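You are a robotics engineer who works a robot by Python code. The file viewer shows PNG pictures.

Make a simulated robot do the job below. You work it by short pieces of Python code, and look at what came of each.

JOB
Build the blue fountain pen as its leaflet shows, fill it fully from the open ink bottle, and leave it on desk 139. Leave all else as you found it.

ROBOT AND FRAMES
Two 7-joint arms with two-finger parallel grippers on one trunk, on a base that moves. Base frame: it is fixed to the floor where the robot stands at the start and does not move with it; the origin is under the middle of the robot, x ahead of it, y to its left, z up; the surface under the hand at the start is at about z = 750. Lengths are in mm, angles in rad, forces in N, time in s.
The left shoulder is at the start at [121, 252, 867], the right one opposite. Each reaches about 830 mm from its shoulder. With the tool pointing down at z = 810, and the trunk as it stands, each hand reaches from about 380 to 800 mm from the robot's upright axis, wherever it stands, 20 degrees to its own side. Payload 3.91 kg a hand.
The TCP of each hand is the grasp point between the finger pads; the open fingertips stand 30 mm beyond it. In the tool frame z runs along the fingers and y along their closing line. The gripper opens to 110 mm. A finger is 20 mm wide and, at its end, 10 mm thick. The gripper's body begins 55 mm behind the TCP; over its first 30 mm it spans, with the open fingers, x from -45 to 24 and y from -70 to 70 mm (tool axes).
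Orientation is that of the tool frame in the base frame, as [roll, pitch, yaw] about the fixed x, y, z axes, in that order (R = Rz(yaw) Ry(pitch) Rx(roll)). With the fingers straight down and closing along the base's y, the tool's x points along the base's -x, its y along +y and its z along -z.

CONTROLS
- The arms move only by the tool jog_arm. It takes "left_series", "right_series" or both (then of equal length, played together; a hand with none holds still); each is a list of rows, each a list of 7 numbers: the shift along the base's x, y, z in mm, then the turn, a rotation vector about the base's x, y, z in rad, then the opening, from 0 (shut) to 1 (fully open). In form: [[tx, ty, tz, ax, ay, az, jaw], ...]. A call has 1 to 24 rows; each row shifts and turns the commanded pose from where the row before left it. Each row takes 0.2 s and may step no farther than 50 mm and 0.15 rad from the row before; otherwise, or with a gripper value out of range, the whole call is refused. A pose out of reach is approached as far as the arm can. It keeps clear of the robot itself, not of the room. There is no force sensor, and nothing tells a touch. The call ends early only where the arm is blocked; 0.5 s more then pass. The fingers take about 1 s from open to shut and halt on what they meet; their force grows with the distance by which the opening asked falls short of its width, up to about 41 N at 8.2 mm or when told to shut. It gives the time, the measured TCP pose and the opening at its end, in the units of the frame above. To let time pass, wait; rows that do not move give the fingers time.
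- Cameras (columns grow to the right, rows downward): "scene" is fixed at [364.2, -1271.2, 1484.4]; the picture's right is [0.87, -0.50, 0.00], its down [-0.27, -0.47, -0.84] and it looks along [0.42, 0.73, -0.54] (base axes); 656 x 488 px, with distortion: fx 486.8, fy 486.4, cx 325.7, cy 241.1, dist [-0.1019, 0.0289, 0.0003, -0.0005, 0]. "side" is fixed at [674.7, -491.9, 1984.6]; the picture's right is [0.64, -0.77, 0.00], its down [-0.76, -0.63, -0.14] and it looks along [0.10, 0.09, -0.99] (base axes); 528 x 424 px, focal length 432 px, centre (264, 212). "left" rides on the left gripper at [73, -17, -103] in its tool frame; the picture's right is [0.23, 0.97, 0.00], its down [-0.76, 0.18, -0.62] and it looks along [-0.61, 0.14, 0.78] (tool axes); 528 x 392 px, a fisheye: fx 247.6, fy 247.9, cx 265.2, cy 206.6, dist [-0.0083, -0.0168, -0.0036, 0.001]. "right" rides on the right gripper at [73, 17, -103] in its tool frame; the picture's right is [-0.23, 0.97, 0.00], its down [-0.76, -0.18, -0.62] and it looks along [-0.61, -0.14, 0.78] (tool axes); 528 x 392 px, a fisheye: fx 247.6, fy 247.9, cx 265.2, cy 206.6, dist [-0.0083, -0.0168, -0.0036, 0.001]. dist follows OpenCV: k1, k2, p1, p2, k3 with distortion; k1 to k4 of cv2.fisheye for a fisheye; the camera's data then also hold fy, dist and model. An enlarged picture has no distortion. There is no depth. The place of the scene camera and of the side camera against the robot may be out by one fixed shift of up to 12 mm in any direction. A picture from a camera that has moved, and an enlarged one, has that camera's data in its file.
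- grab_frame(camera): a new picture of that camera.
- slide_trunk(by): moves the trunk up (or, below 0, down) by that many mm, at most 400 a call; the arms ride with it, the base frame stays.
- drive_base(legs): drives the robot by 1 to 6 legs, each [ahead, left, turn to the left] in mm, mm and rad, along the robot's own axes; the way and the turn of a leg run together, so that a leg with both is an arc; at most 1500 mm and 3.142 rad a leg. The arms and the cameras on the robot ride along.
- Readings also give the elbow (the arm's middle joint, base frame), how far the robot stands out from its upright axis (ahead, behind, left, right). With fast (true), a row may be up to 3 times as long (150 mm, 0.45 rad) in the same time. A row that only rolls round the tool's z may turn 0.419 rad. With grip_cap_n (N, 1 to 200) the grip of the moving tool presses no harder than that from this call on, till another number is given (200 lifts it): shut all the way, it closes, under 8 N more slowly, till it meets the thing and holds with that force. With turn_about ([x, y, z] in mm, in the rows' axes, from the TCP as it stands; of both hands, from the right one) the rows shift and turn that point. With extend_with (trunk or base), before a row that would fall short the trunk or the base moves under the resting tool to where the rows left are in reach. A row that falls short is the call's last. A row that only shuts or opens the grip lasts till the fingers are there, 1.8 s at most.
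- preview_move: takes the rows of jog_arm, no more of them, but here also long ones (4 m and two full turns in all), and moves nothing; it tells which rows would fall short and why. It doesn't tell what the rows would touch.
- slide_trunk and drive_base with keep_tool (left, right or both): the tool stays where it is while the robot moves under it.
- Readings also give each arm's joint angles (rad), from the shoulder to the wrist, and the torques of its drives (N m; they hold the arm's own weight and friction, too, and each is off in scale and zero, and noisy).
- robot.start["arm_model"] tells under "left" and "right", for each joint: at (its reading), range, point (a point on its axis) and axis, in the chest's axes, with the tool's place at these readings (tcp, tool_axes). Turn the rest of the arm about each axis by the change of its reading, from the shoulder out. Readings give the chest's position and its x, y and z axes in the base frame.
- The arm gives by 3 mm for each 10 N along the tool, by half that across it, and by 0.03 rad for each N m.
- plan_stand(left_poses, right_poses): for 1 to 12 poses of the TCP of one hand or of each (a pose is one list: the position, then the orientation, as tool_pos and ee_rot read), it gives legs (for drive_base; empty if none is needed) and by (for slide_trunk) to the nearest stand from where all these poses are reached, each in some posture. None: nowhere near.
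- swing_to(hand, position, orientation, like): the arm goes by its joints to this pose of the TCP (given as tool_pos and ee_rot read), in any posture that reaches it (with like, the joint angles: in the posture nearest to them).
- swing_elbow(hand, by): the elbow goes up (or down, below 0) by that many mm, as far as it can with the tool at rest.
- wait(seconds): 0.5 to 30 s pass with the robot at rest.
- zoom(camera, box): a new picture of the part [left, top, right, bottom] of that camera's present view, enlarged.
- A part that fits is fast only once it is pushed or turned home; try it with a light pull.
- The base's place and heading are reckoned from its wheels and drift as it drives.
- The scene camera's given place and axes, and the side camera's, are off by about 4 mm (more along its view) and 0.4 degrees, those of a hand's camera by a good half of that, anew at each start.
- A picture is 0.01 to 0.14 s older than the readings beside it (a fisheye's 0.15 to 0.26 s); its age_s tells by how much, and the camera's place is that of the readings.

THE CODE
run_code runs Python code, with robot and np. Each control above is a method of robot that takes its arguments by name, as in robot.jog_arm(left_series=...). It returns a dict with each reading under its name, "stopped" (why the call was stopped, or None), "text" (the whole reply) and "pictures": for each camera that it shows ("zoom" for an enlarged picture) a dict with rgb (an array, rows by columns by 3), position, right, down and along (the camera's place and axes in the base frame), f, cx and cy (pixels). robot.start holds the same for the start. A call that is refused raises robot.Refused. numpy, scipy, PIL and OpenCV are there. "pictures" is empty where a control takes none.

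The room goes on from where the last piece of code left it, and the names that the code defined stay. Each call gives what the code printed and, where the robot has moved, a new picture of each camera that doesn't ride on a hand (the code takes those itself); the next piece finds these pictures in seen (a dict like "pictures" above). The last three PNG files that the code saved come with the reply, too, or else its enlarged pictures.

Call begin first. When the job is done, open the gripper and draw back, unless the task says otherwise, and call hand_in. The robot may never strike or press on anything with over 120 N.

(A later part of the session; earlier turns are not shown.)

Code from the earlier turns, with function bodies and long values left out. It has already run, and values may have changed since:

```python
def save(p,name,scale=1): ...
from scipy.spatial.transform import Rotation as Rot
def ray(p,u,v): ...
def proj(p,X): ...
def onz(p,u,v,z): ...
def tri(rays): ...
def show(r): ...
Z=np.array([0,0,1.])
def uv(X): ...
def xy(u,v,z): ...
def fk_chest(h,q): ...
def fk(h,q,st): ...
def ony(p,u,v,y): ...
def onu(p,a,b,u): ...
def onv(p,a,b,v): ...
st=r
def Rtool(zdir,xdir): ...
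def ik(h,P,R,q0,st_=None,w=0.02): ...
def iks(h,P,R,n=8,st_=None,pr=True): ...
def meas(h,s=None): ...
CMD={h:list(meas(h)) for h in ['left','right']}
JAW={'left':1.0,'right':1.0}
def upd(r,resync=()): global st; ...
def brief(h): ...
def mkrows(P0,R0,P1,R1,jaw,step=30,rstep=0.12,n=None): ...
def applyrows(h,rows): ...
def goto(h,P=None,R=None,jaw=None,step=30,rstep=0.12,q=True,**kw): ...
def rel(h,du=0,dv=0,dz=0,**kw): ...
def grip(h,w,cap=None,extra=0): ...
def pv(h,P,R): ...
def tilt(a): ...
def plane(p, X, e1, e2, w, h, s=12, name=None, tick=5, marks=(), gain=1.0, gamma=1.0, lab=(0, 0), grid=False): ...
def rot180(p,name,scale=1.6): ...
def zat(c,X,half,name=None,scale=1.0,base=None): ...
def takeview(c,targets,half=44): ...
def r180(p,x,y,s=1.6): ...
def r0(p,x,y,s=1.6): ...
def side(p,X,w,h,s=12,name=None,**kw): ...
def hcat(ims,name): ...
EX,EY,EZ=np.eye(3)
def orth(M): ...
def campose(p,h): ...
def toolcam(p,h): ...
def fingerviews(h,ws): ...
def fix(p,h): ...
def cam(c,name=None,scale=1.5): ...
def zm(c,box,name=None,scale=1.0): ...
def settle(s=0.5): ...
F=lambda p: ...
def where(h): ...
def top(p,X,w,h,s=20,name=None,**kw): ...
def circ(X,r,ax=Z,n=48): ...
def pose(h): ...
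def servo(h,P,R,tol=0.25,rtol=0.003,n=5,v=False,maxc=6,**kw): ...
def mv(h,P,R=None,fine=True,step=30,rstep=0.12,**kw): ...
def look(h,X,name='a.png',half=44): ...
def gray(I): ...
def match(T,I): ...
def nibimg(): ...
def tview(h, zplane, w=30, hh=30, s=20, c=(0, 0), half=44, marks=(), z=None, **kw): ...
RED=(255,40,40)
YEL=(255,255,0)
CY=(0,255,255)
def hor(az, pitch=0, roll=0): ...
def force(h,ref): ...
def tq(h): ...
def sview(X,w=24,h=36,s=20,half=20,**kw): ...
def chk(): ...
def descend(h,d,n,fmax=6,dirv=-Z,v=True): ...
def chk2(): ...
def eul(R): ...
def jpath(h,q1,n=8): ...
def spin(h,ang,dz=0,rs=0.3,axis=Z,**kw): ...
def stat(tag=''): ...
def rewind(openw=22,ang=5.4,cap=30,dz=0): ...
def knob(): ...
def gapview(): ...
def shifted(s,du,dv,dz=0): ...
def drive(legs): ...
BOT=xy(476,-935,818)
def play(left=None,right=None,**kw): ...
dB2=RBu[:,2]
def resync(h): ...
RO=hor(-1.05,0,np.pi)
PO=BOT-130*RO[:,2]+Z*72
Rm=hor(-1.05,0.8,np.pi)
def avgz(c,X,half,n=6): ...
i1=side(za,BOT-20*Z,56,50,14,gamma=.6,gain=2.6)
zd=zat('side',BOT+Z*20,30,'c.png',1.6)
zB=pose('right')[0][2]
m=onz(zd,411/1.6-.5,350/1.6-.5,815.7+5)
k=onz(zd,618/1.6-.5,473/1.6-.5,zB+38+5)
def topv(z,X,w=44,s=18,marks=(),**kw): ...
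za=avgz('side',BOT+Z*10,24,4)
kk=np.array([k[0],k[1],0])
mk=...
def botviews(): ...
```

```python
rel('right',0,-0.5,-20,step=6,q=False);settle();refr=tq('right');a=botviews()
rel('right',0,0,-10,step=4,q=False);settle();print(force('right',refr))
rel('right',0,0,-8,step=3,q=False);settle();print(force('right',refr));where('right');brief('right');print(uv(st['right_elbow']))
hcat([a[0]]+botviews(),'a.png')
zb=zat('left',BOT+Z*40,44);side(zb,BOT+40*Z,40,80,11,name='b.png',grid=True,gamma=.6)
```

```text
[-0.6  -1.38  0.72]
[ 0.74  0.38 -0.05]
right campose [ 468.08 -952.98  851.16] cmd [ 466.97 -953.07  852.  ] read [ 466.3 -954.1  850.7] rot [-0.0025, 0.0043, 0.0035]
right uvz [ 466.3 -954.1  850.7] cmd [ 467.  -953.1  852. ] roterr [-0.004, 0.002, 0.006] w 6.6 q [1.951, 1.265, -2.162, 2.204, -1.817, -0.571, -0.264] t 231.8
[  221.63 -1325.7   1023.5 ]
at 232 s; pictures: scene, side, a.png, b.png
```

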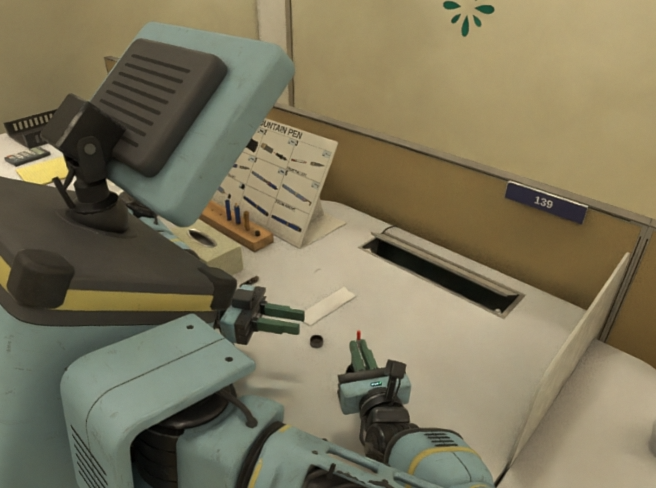

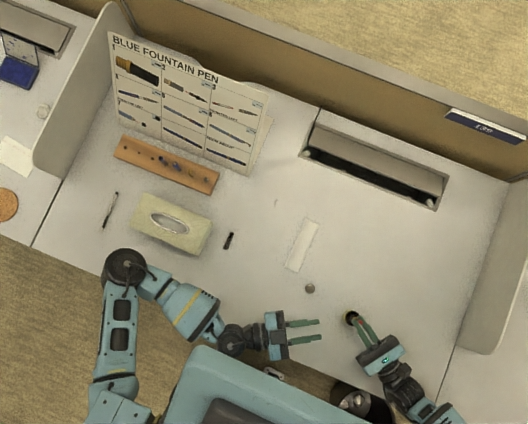

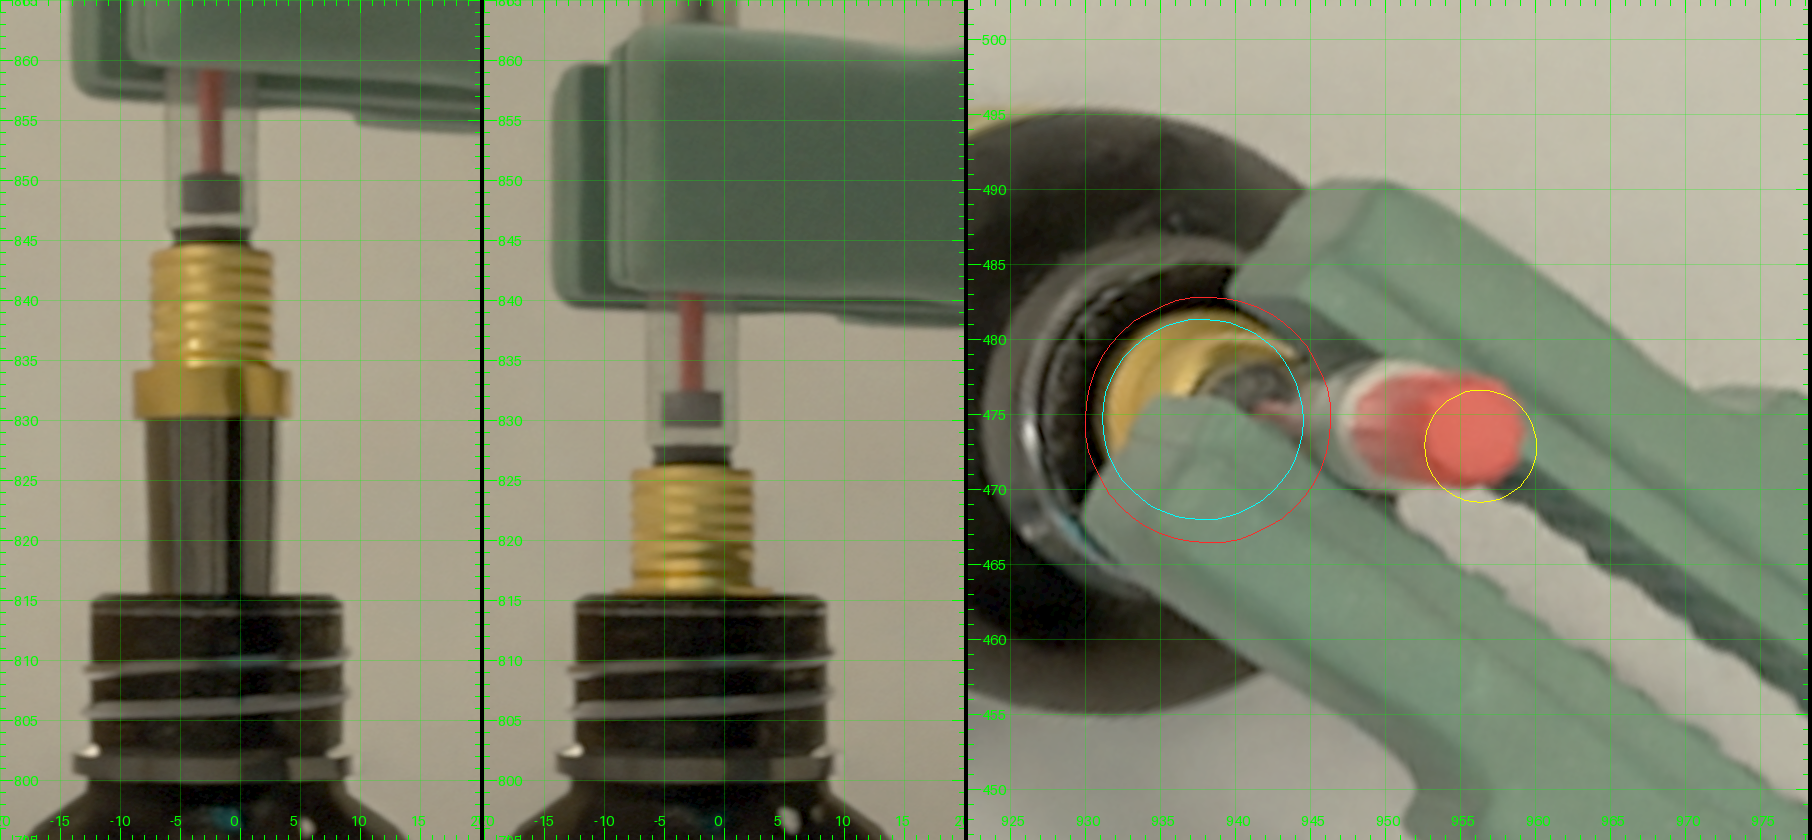

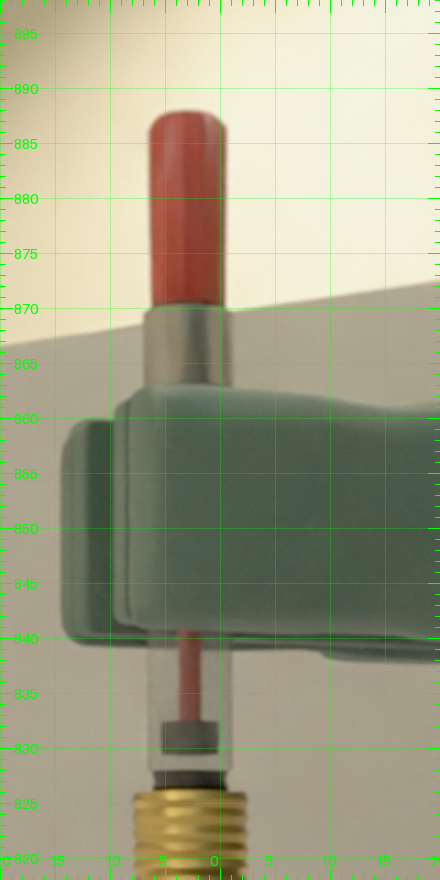

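```python
goto('left',PO+70*Z-20*RO[:,2],RO,step=20,q=False)
goto('left',xy(440,-790,1010),Rm,step=20,rstep=0.1,q=False)
RK=Rtool(-Z,-RO[:,2])
KN=xy(479.3,-936.7,0)
pv('left',xy(470,-880,1000),RK)
goto('left',xy(470,-880,1000),RK,step=20,rstep=0.1)
pv('left',KN+950*Z,RK)
goto('left',KN+975*Z,RK,step=15,q=False);goto('left',KN+928*Z,RK,step=12);settle();where('left');where('right');print(uv(st['left_elbow']))
I,z=tview('left',40.5,marks=[(circ([0,0,40.5],3),CY),(circ([0,0,58],4.2),YEL)])
I2,z=tview('right',20,w=30,hh=50,s=14,c=(35,0),half=55)
hcat([I,I2],'a.png')
```

```text
every row is in reach
left uvz [ 470.4 -880.   999.7] cmd [ 470. -880. 1000.] roterr [-0.001, -0.0, -0.002] w 25.5 q [2.588, -0.122, -1.745, 1.367, 2.073, -1.456, 0.365] t 237.1
left hand would fall short: row 1 (row 1: the arm would meet the robot's body; short by 29.0 mm and 0.0 rad; no clear posture reaches the last pose from here; it does with the base -71.0 mm ahead and -71.0 to the left; it does with the tool turned by [0.017, -0.262, 0.0] rad about the base axes; with extend_with the robot looks for a place from which the rows are in reach)
SHORT: ["left hand out of reach, approached as far as the arm can: row 3 (row 3: the arm would meet the robot's body; short by 6.0 mm and 0.0 rad)"]
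SHORT: ["left hand out of reach, approached as far as the arm can: row 1 (row 1: the arm would meet the robot's body; short by 10.0 mm and 0.0 rad)"]
left uvz [ 475.  -908.6  985.7] cmd [ 475.  -908.6  985.7] roterr [0.0, 0.0, 0.0] w 25.5 q [2.29, -0.211, -1.431, 1.248, 1.693, -1.719, 0.426] t 239.3
left campose [ 475.94 -909.46  985.95] cmd [ 474.96 -908.6   985.7 ] read [ 475.1 -908.5  985.8] rot [0.0026, 0.0023, 0.0023]
right campose [ 468.16 -953.54  850.35] cmd [ 466.97 -953.07  852.  ] read [ 466.1 -955.7  850. ] rot [-0.0014, 0.0004, 0.0045]
[ 415.47 -609.45 1125.3 ]
at 240 s; pictures: scene, side, a.png
```

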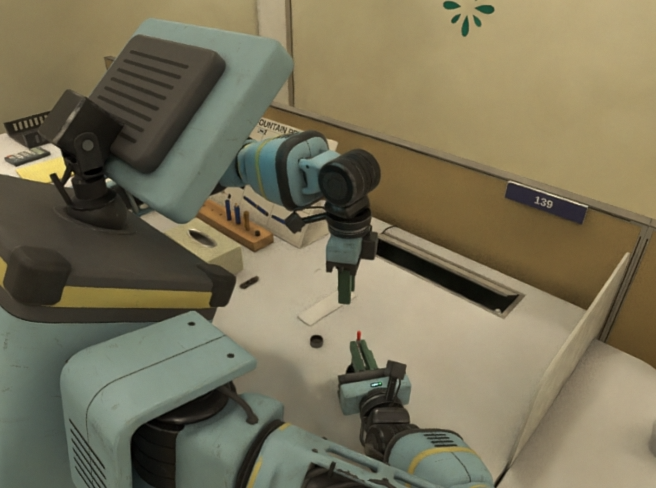

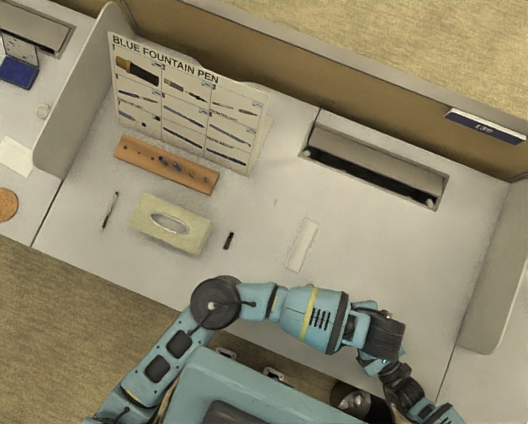

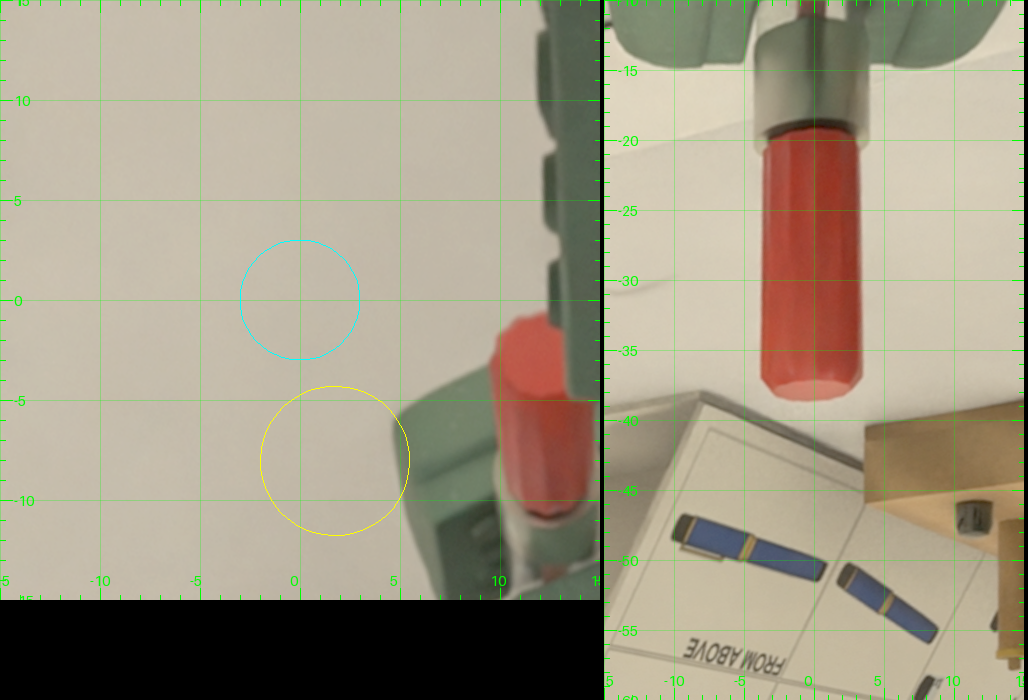

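```python
def moved(s,ahead,left,turn):
    x,y,h=s['robot x, y, heading'];c=np.array([x,y,0]);Rz=Rot.from_rotvec([0,0,turn]).as_matrix()
    d=ahead*np.array([np.cos(h),np.sin(h),0])+left*np.array([-np.sin(h),np.cos(h),0])
    q=dict(s);q['chest position']=(Rz@(np.array(s['chest position'])-c)+c+d).tolist();q['chest axes']=(np.array(s['chest axes'])@Rz.T).tolist();return q
for a,l,t in [(0,0,0),(-30,-40,0),(0,-40,-0.1),(-20,-30,-0.15),(-20,-20,-0.2),(-40,-30,-0.15)]:
    s2=moved(st,a,l,t)
    q,e,_,pts=ik('left',KN+905*Z,RK,np.array(st['left_joint angles']),s2)
    q2,e2,_,pts2=ik('right',CMD['right'][0],CMD['right'][1],np.array(st['right_joint angles']),s2)
    print(a,l,t,'A',q,round(e,1),'B',q2,round(e2,1))
r=robot.plan_stand(left_poses=[[*(KN+905*Z),*eul(RK)],[*(KN+960*Z),*eul(RK)]],right_poses=[[*CMD['right'][0],*eul(CMD['right'][1])]]);print(r['text'])
```

```text
0 0 0 A [ 2.21 -0.29 -1.6   1.16  1.67 -1.56  0.4 ] 0.0 B [ 1.31  1.3  -1.46  2.19 -2.03 -0.4  -0.13] 0.0
-30 -40 0 A [ 2.21 -0.18 -1.61  1.21  1.67 -1.55  0.34] 0.0 B [ 1.31  1.15 -1.39  2.14 -1.83 -0.3  -0.32] 0.0
0 -40 -0.1 A [ 2.23 -0.02 -1.62  1.47  1.69 -1.53  0.53] 0.0 B [ 1.35  1.06 -1.44  2.15 -1.81 -0.26 -0.37] 0.0
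-20 -30 -0.15 A [ 2.23  0.01 -1.63  1.42  1.68 -1.53  0.5 ] 0.0 B [ 1.55  0.99 -1.61  2.05 -1.93 -0.3  -0.17] 0.0
-20 -20 -0.2 A [ 2.23  0.05 -1.63  1.44  1.68 -1.53  0.54] 0.0 B [ 1.65  0.94 -1.7   2.   -2.   -0.33 -0.06] 0.0
-40 -30 -0.15 A [ 2.22  0.   -1.62  1.34  1.68 -1.54  0.43] 0.0 B [ 1.62  0.95 -1.66  1.98 -1.96 -0.32 -0.1 ] 0.0
legs: [[0.0, 0.0, -0.262]]
by: 0.0
at 240 s; pictures: scene, side
```

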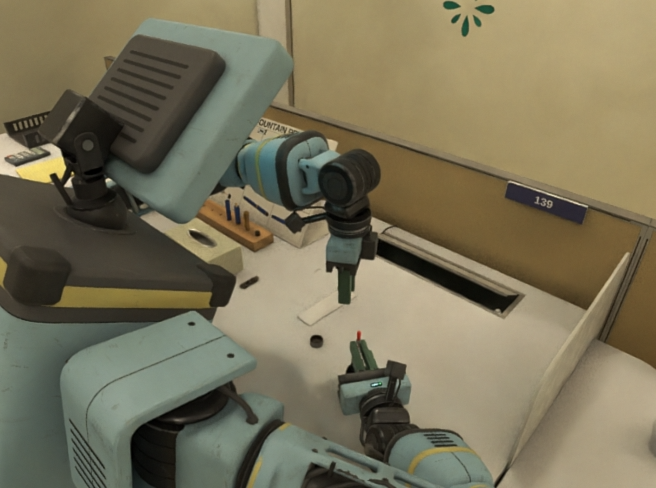

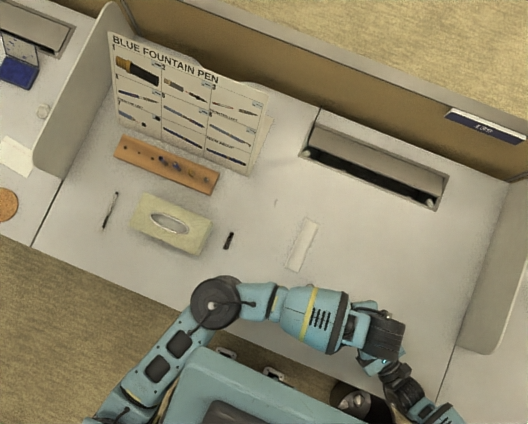

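```python
resync('left')
goto('left',xy(465,-840,1010),RK,step=20,q=False);resync('left')
goto('left',xy(440,-730,975),Rm,step=20,rstep=0.1)
CDIP=[CMD['right'][0].copy(),CMD['right'][1].copy()]
rel('right',0,0,20,step=5,q=False);rel('right',0,0,46,step=10);settle()
zb=zat('left',BOT+Z*35,44);side(zb,BOT+35*Z,40,90,10,name='a.png',grid=False,gamma=.6)
pr0=pose('right')
r=robot.drive_base(legs=[[-35,-15,0],[0,0,-0.2]],keep_tool='right');upd(r);print(r['text'])
resync('left');settle();where('right');print(uv(pr0[0]))
```

```text
left uvz [ 440.  -729.5  972.9] cmd [ 440. -730.  975.] roterr [0.004, 0.0, 0.004] w 25.5 q [2.005, 0.714, -1.279, 2.384, 1.204, -1.157, 0.667] t 244.2
right uvz [ 466.1 -953.7  916.6] cmd [ 467.  -953.1  918. ] roterr [-0.001, -0.0, 0.0] w 6.6 q [2.021, 1.377, -2.037, 2.328, -1.761, -0.396, -0.223] t 246.7
time: 250.6
left_tool_pos: [631.0, -674.2, 973.5]
left_ee_rot: [3.141, 0.768, 2.185]
left_width: 25.5
left_joint angles: [2.005, 0.714, -1.279, 2.382, 1.206, -1.157, 0.665]
left_joint torques: [14.39, -1.53, 8.19, 1.9, -0.48, 0.67, 0.1]
left_elbow: [523.9, -268.9, 1043.8]
right_tool_pos: [726.6, -775.9, 917.2]
right_ee_rot: [1.477, -1.57, 2.909]
right_width: 6.6
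right_joint angles: [2.063, 0.934, -1.99, 2.075, -1.705, -0.393, -0.134]
right_joint torques: [15.37, 1.22, 7.41, 3.98, 0.16, -1.1, -0.03]
right_elbow: [563.4, -1221.3, 1039.8]
trunk travel left (down, up): [-331.0, 184.0]
robot x, y, heading: [219.0, -747.9, 0.095]
stands out: [529.0, 310.0, 519.0, 577.0]
chest position: [280.4, -739.6, 1077.8]
chest axes: [[0.845, 0.0798, -0.5288], [-0.0941, 0.9956, 0.0], [0.5265, 0.0498, 0.8487]]
right campose [ 468.37 -955.73  917.05] cmd [ 466.97 -953.07  918.  ] read [ 466.7 -955.2  917.2] rot [-0.0001, -0.0013, -0.0048]
[ 468.67 -953.9   915.21]
at 252 s; pictures: scene, side, a.png
```

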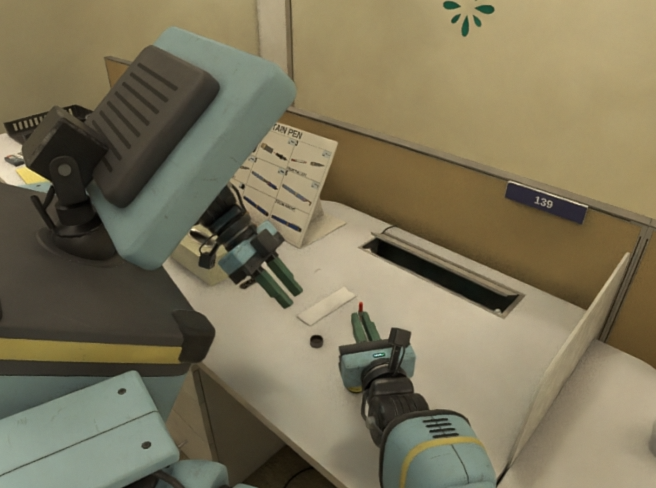

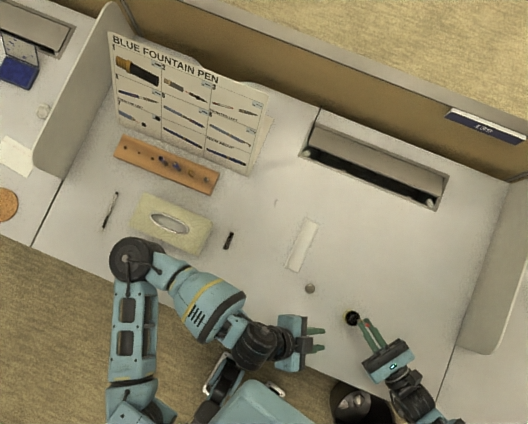

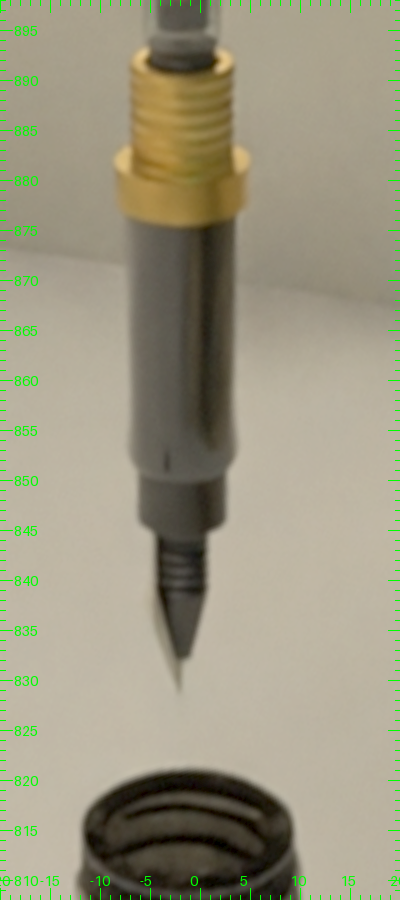

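```python
CMD['right'][0]=CMD['right'][0]+xy(0,-1.5,0)
rel('right',0,0,-16,step=8,q=False);settle();where('right')
hcat(botviews(),'a.png')
```

```text
right campose [ 468.08 -954.48  901.4 ] cmd [ 466.97 -954.57  902.  ] read [ 467.4 -955.3  899.9] rot [0.0017, -0.0009, -0.005]
at 253 s; pictures: scene, side, a.png
```

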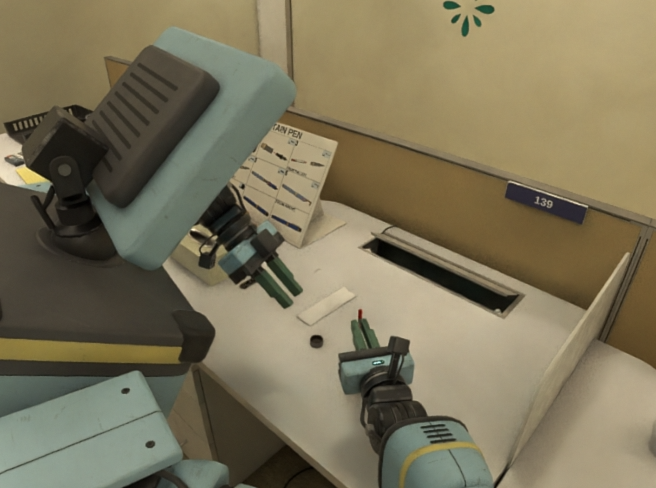

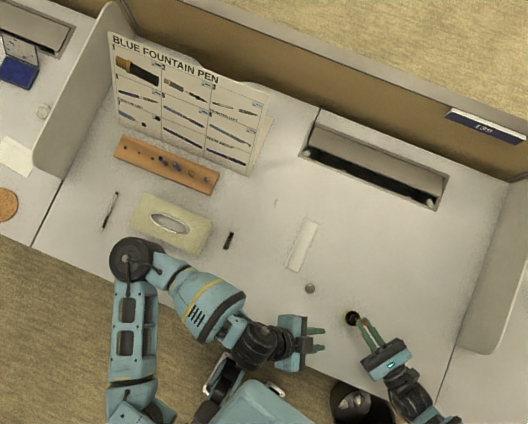

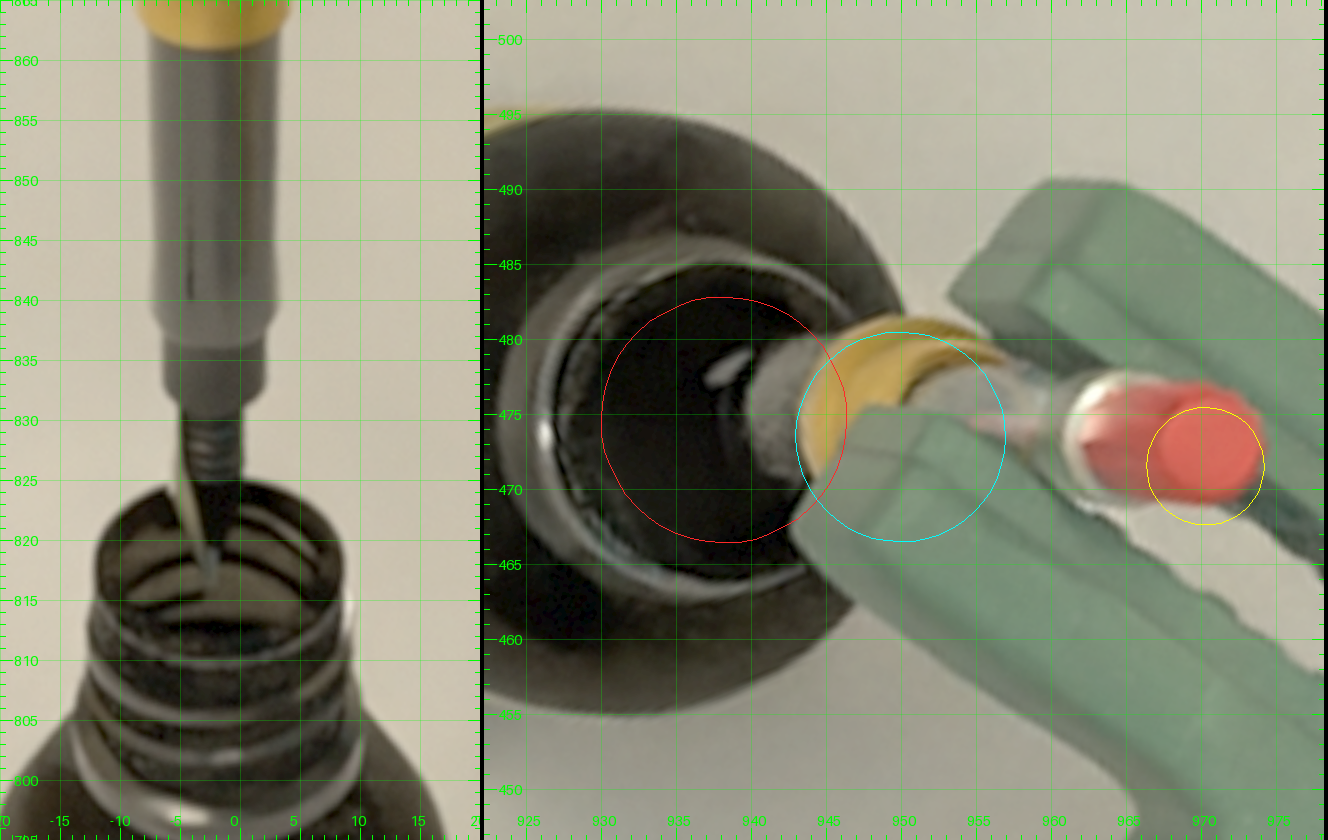

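```python
rel('right',-0.7,0.2,-32,step=6,q=False);settle();refr=tq('right')
rel('right',0,0,-18,step=4,q=False);settle();print(force('right',refr));b=where('right')
hcat(botviews(),'a.png')
KN=0.5*(b['P']+meas('right')[0])+20*dB2;KN[2]=0;print(uv(KN))
RK=Rtool(-Z,-RO[:,2])
def pvok(h,P,R):
    P0,R0=CMD[h]
    r=robot.preview_move(**{h+'_series':mkrows(P0,R0,np.array(P,float),R,JAW[h],step=60,rstep=0.3)[:24]})
    if 'every row is in reach' not in r['text']: print(r['text']);return False
    return True
def go(h,P,R=None,**kw):
    R=CMD[h][1] if R is None else R
    assert pvok(h,P,R),'not in reach'
    assert goto(h,P,R,**kw),'stopped'
go('left',xy(465,-870,990),RK,step=20,rstep=0.1)
go('left',KN+960*Z,RK,step=15,q=False);go('left',KN+928*Z,RK,step=12);settle();where('left');where('right');print(uv(st['left_elbow']))
I,z=tview('left',40.5,marks=[(circ([0,0,40.5],3),CY),(circ([0,0,58],4.2),YEL)])
I2,z=tview('right',20,w=30,hh=50,s=14,c=(35,0),half=55)
hcat([I,I2],'b.png')
```

```text
[ 1.4   1.5  -1.15]
right campose [ 467.87 -954.3   849.96] cmd [ 466.27 -954.37  852.  ] read [ 465.7 -954.2  850.8] rot [0.0004, -0.0006, -0.0044]
[ 478.4  -937.97    0.  ]
left uvz [ 464.1 -870.6  990.8] cmd [ 465. -870.  990.] roterr [0.002, 0.004, 0.004] w 25.5 q [2.267, 0.225, -1.405, 1.611, 1.719, -1.763, 0.571] t 259.0
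left uvz [ 476.7 -938.7  929.1] cmd [ 478.4 -938.   928. ] roterr [-0.0, -0.001, 0.002] w 25.5 q [2.182, 0.03, -1.489, 1.37, 1.607, -1.663, 0.501] t 261.6
left campose [ 476.78 -939.02  929.42] cmd [ 478.4  -937.97  928.  ] read [ 476.5 -938.8  929.3] rot [-0.0001, -0.0003, 0.0031]
right campose [ 467.91 -954.3   850.07] cmd [ 466.27 -954.37  852.  ] read [ 465.7 -954.2  851. ] rot [0.0004, -0.0008, -0.0046]
[ 442.33 -637.47 1090.1 ]
at 262 s; pictures: scene, side, a.png, b.png
```

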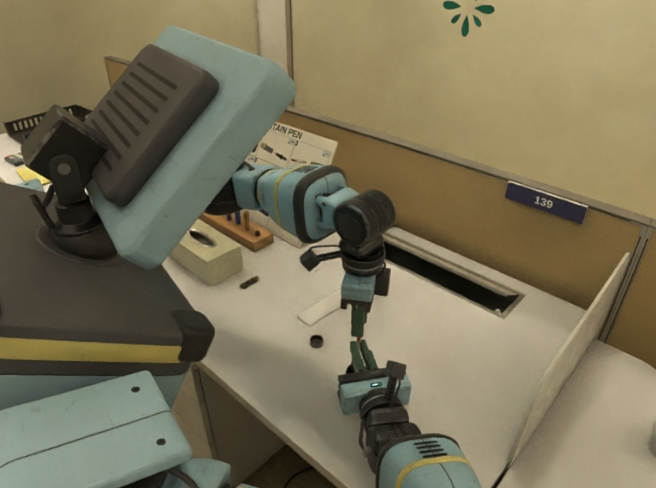

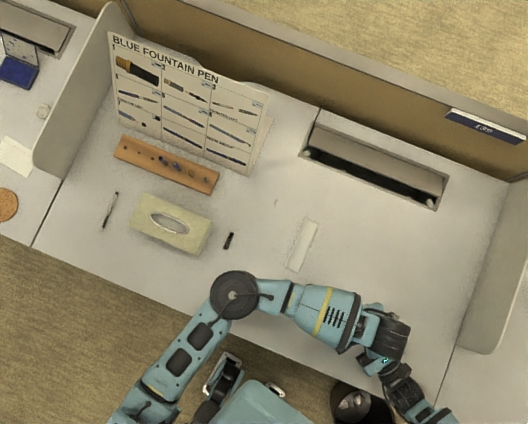

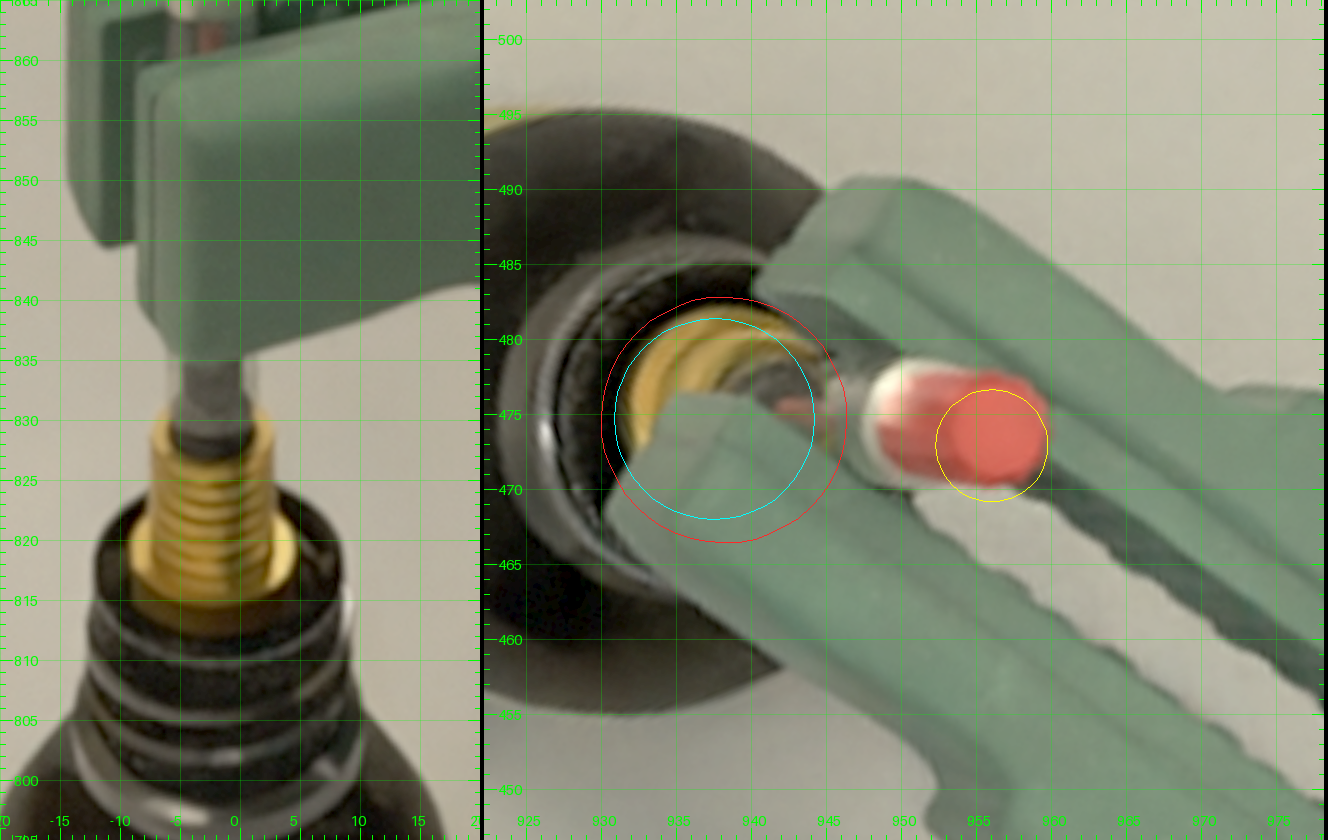

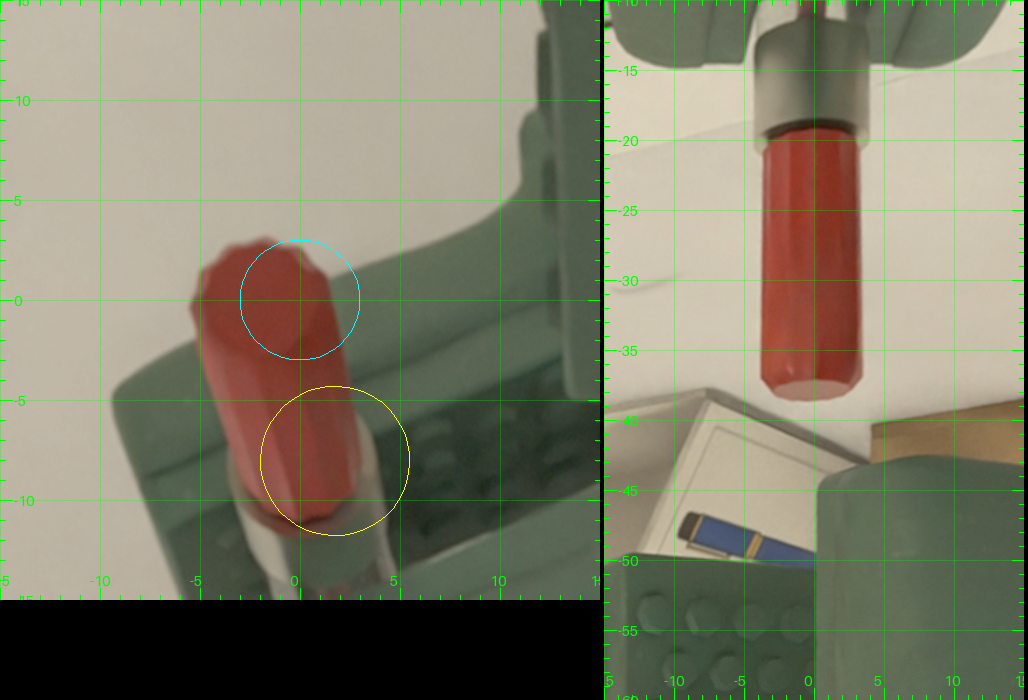

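```python
def trel(h,x,y,z,**kw): return goto(h,CMD[h][0]+CMD[h][1]@np.array([x,y,z],float),q=False,**kw)
trel('left',-0.5,2.0,0);trel('left',0,0,25.5,step=8);settle();where('left')
def kv(): return tview('left',15.8,w=20,hh=30,c=(4,0),s=24,marks=[(circ([0,0,15.8],3),CY),(circ([0,0,33.3],4.2),YEL)])[0]
ims=[kv()]
spin('left',1.57,rs=0.4);settle();ims.append(kv());brief('left')
spin('left',-3.14,rs=0.4);settle();ims.append(kv());brief('left')
ims.append(tview('right',20,w=30,hh=50,s=14,c=(25,0),half=55)[0])
hcat(ims,'a.png')
```

```text
left campose [ 479.64 -937.69  904.04] cmd [ 480.39 -937.41  902.5 ] read [ 479.  -938.5  902.7] rot [-0.0002, -0.0005, 0.0034]
left uvz [ 478.6 -938.5  903.1] cmd [ 480.4 -937.4  902.5] roterr [0.001, -0.0, -0.002] w 25.5 q [2.143, 0.033, -1.525, 1.372, 1.58, -1.621, 2.063] t 266.1
left uvz [ 478.5 -938.4  903.3] cmd [ 480.4 -937.4  902.5] roterr [-0.001, -0.003, -0.002] w 25.5 q [2.161, 0.035, -1.524, 1.379, 1.588, -1.623, -1.072] t 268.7
at 269 s; pictures: scene, side, a.png
```

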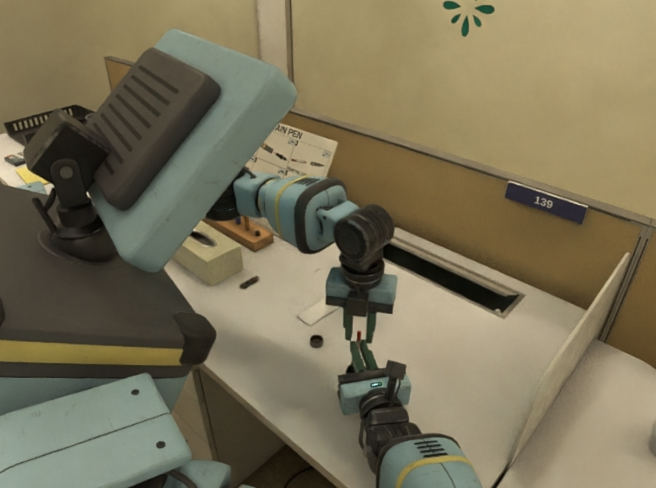

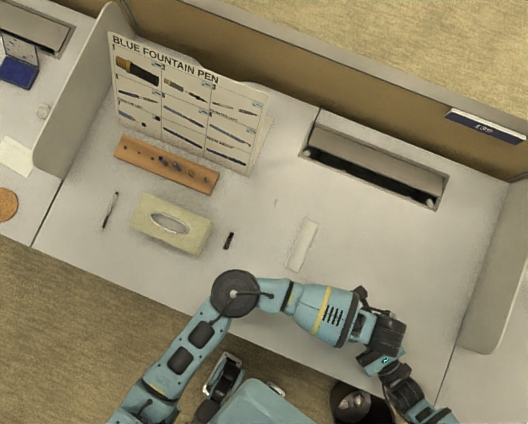

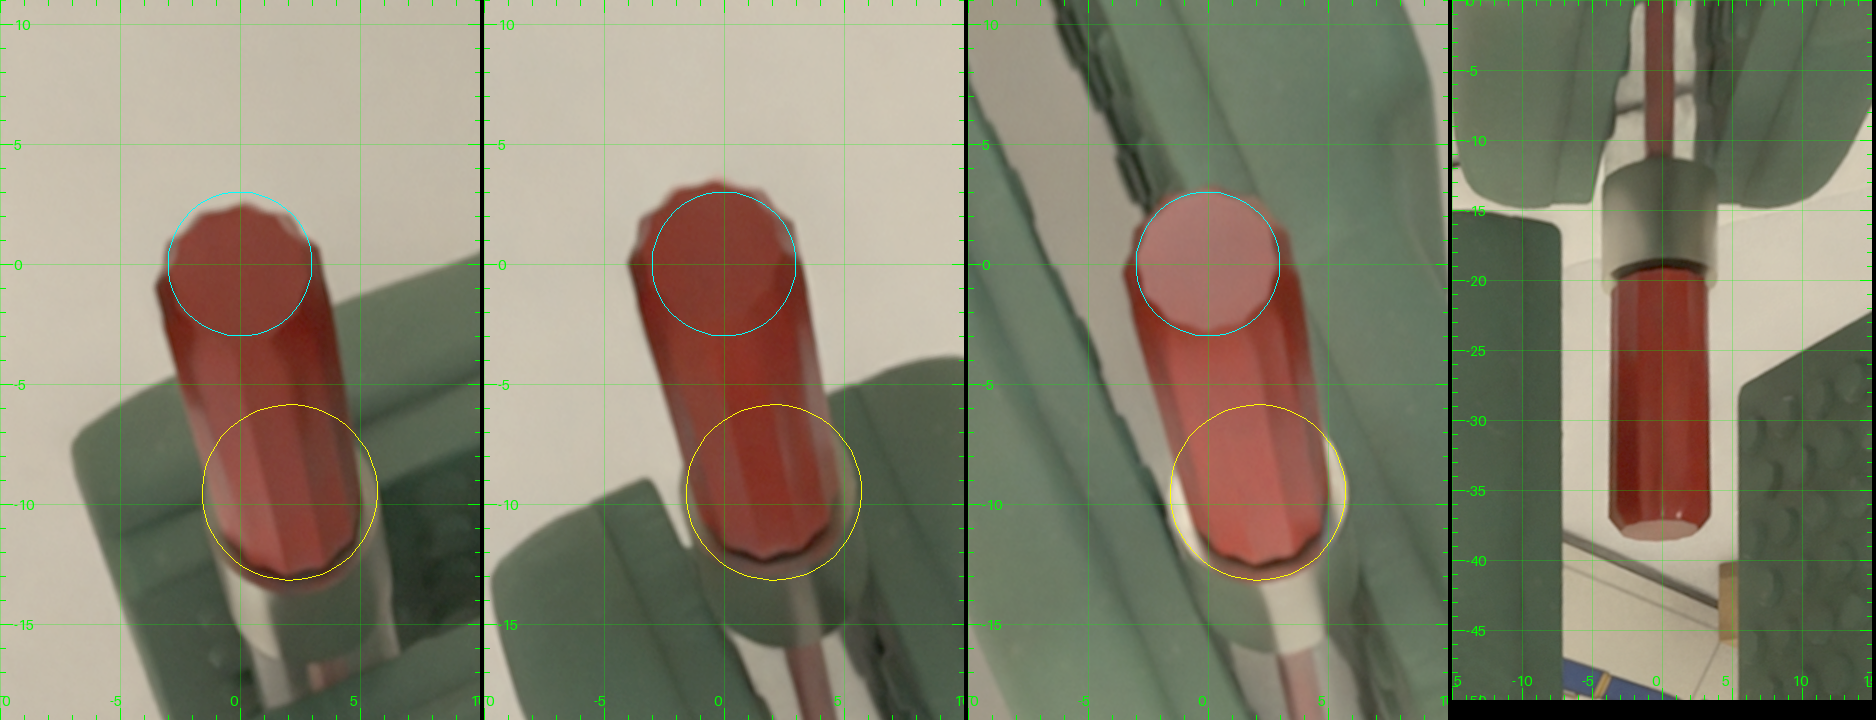

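```python
def tubeA(s=14,n=1):
    P=pose('left')[0];X=np.array([P[0],P[1],845.]);z=zat('left',X,44)
    return side(z,X,22,60,s,gamma=.6)
def tubeB(s=22): return tview('right',20,w=14,hh=38,s=s,c=(3,0),half=44)[0].convert('RGB')
ims=[tubeA(),tubeB()]
grip('left',0,cap=12);settle()
spin('left',1.5,rs=0.25);settle();print(st['left_joint torques'][6]);ims.append(knob())
grip('left',20);spin('left',-1.5,rs=0.4);settle();ims+=[tubeA(),tubeB()]
hcat(ims,'a.png')
```

```text
left width 5.8
-0.02
left width 20.1
at 275 s; pictures: scene, side, a.png
```

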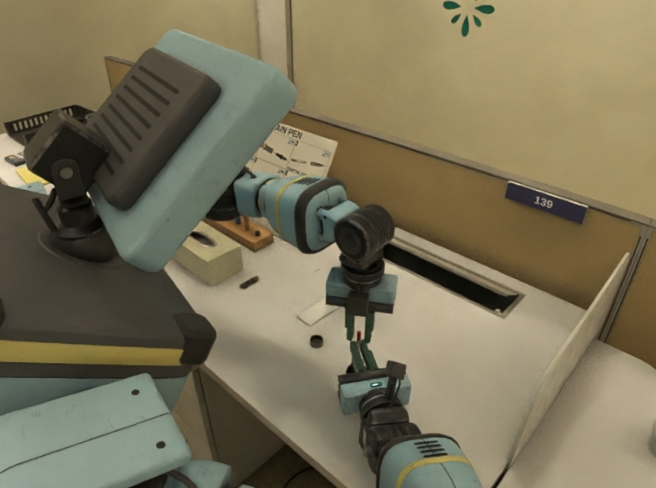

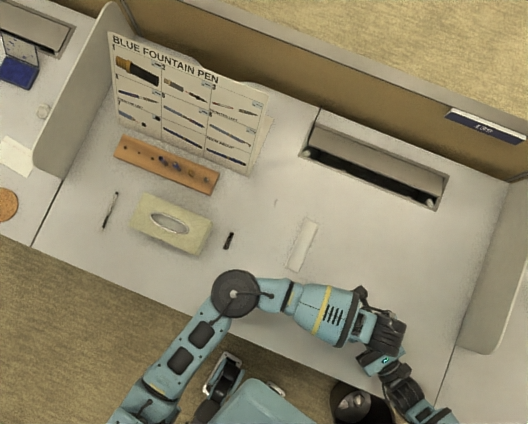

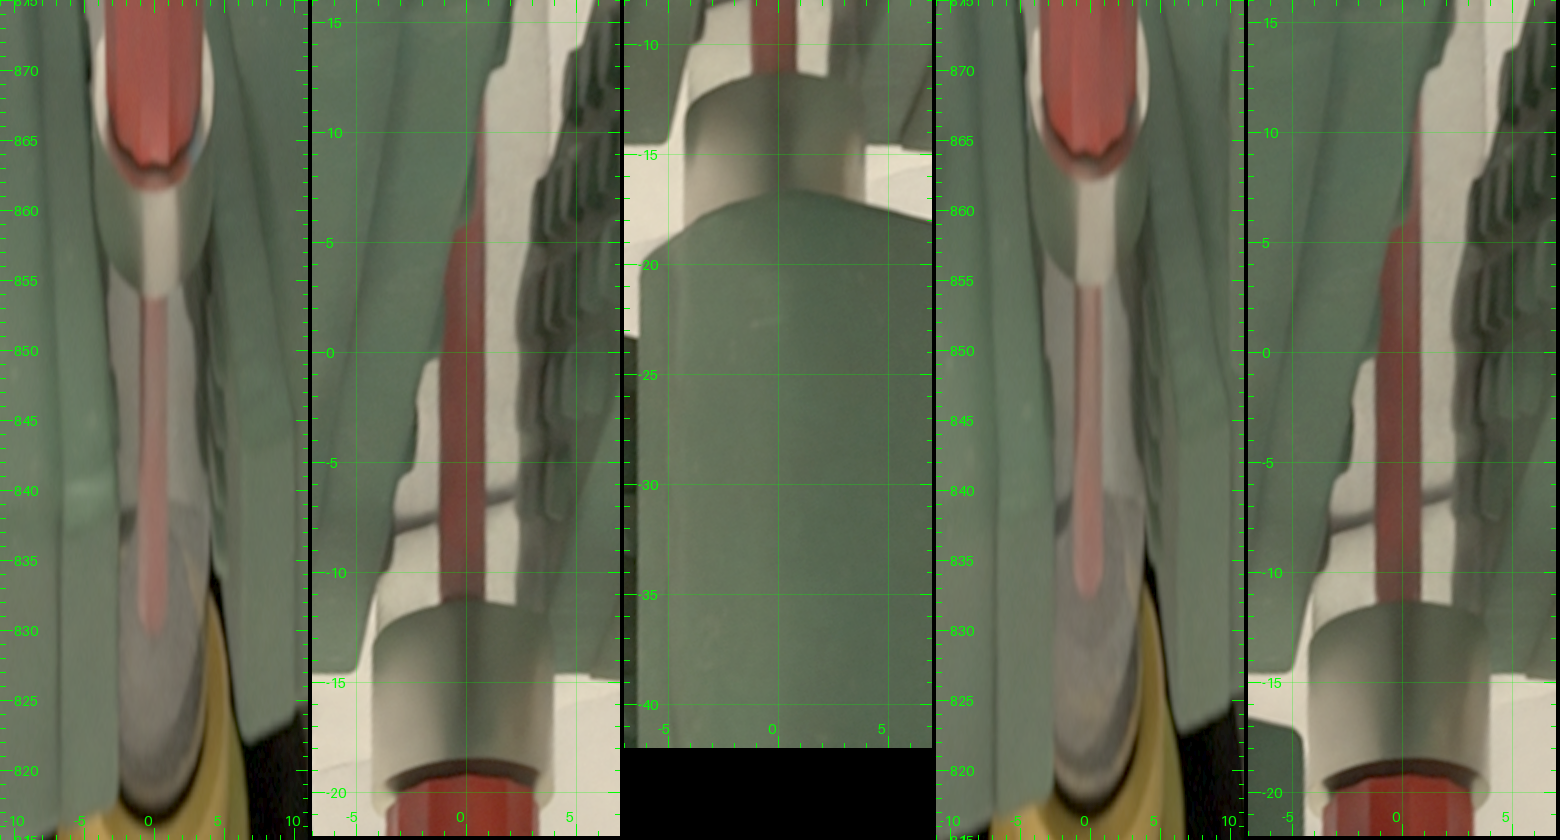

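```python
def tubeT(s=14):
    # tube as seen from the left camera, in a plane through the tool axis; labels are heights below the left TCP
    t=toolcam(cam('left'),'left');X=np.array([0,0,58.]);u,v=proj(t,X)[0];z=toolcam(zm('left',[u-44,v-44,u+44,v+44]),'left')
    d=X-z['position'];d[2]=0;d/=np.linalg.norm(d);e1=np.cross(d,-EZ)
    return plane(z,X,e1,-EZ,16,60,s,lab=(0,-58),gamma=.6)
YAW=[0.0]
def sp(a,rs=0.3):
    ok=spin('left',a,rs=rs);YAW[0]+=a;assert ok
def back0(): grip('left',20);sp(-YAW[0],0.4);settle()
ims=[tubeT()]
sp(2.5,0.4);grip('left',0,cap=12);sp(-2.5,0.25);settle();print(st['left_joint torques'][6]);grip('left',20);settle();ims.append(tubeT())
sp(1.5,0.4);grip('left',0,cap=12);sp(-1.5,0.25);settle();print(st['left_joint torques'][6]);grip('left',20);settle();ims.append(tubeT())
sp(1.5,0.4);grip('left',0,cap=12);sp(-1.5,0.25);settle();print(st['left_joint torques'][6]);grip('left',20);settle();ims.append(tubeT())
hcat(ims,'a.png')
```

```text
left width 6.3
0.01
left width 19.8
left width 6.1
0.06
left width 20.1
left width 6.0
0.05
left width 20.0
at 294 s; pictures: scene, side, a.png
```

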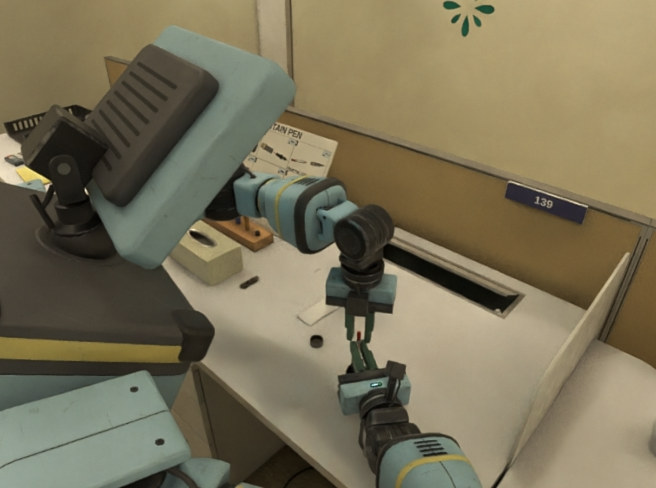

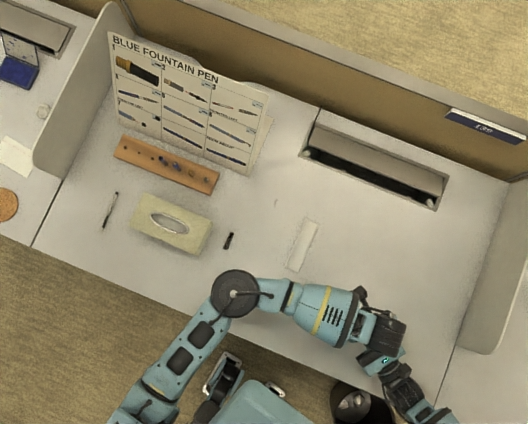

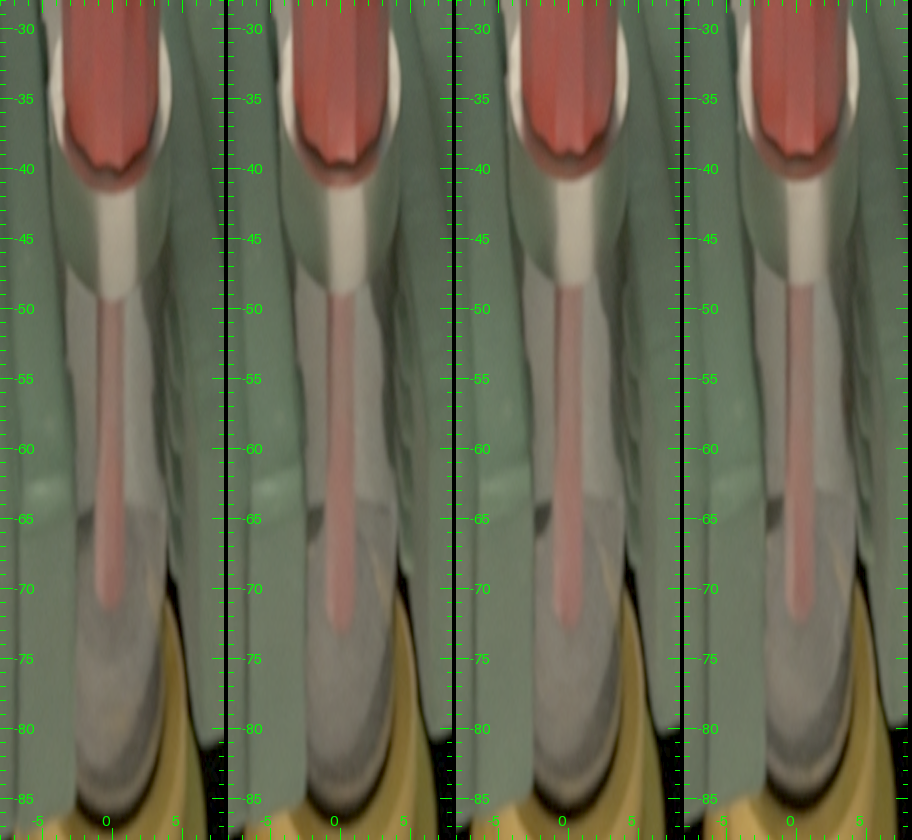

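```python
def stroke(cap=12,a0=-1.6,a1=3.8):
    sp(a0-YAW[0],0.4);grip('left',0,cap=cap);sp(a1-a0,0.22);settle();t7=st['left_joint torques'][6];back0();print('t7',t7,st['time'])
ims=[]
for i in range(2):
    stroke();ims+=[tubeT(),tubeB()]
hcat(ims,'a.png')
```

```text
left width 6.3
left width 20.0
t7 -0.04 306.8
left width 5.8
left width 20.1
t7 -0.04 319.1
at 319 s; pictures: scene, side, a.png
```

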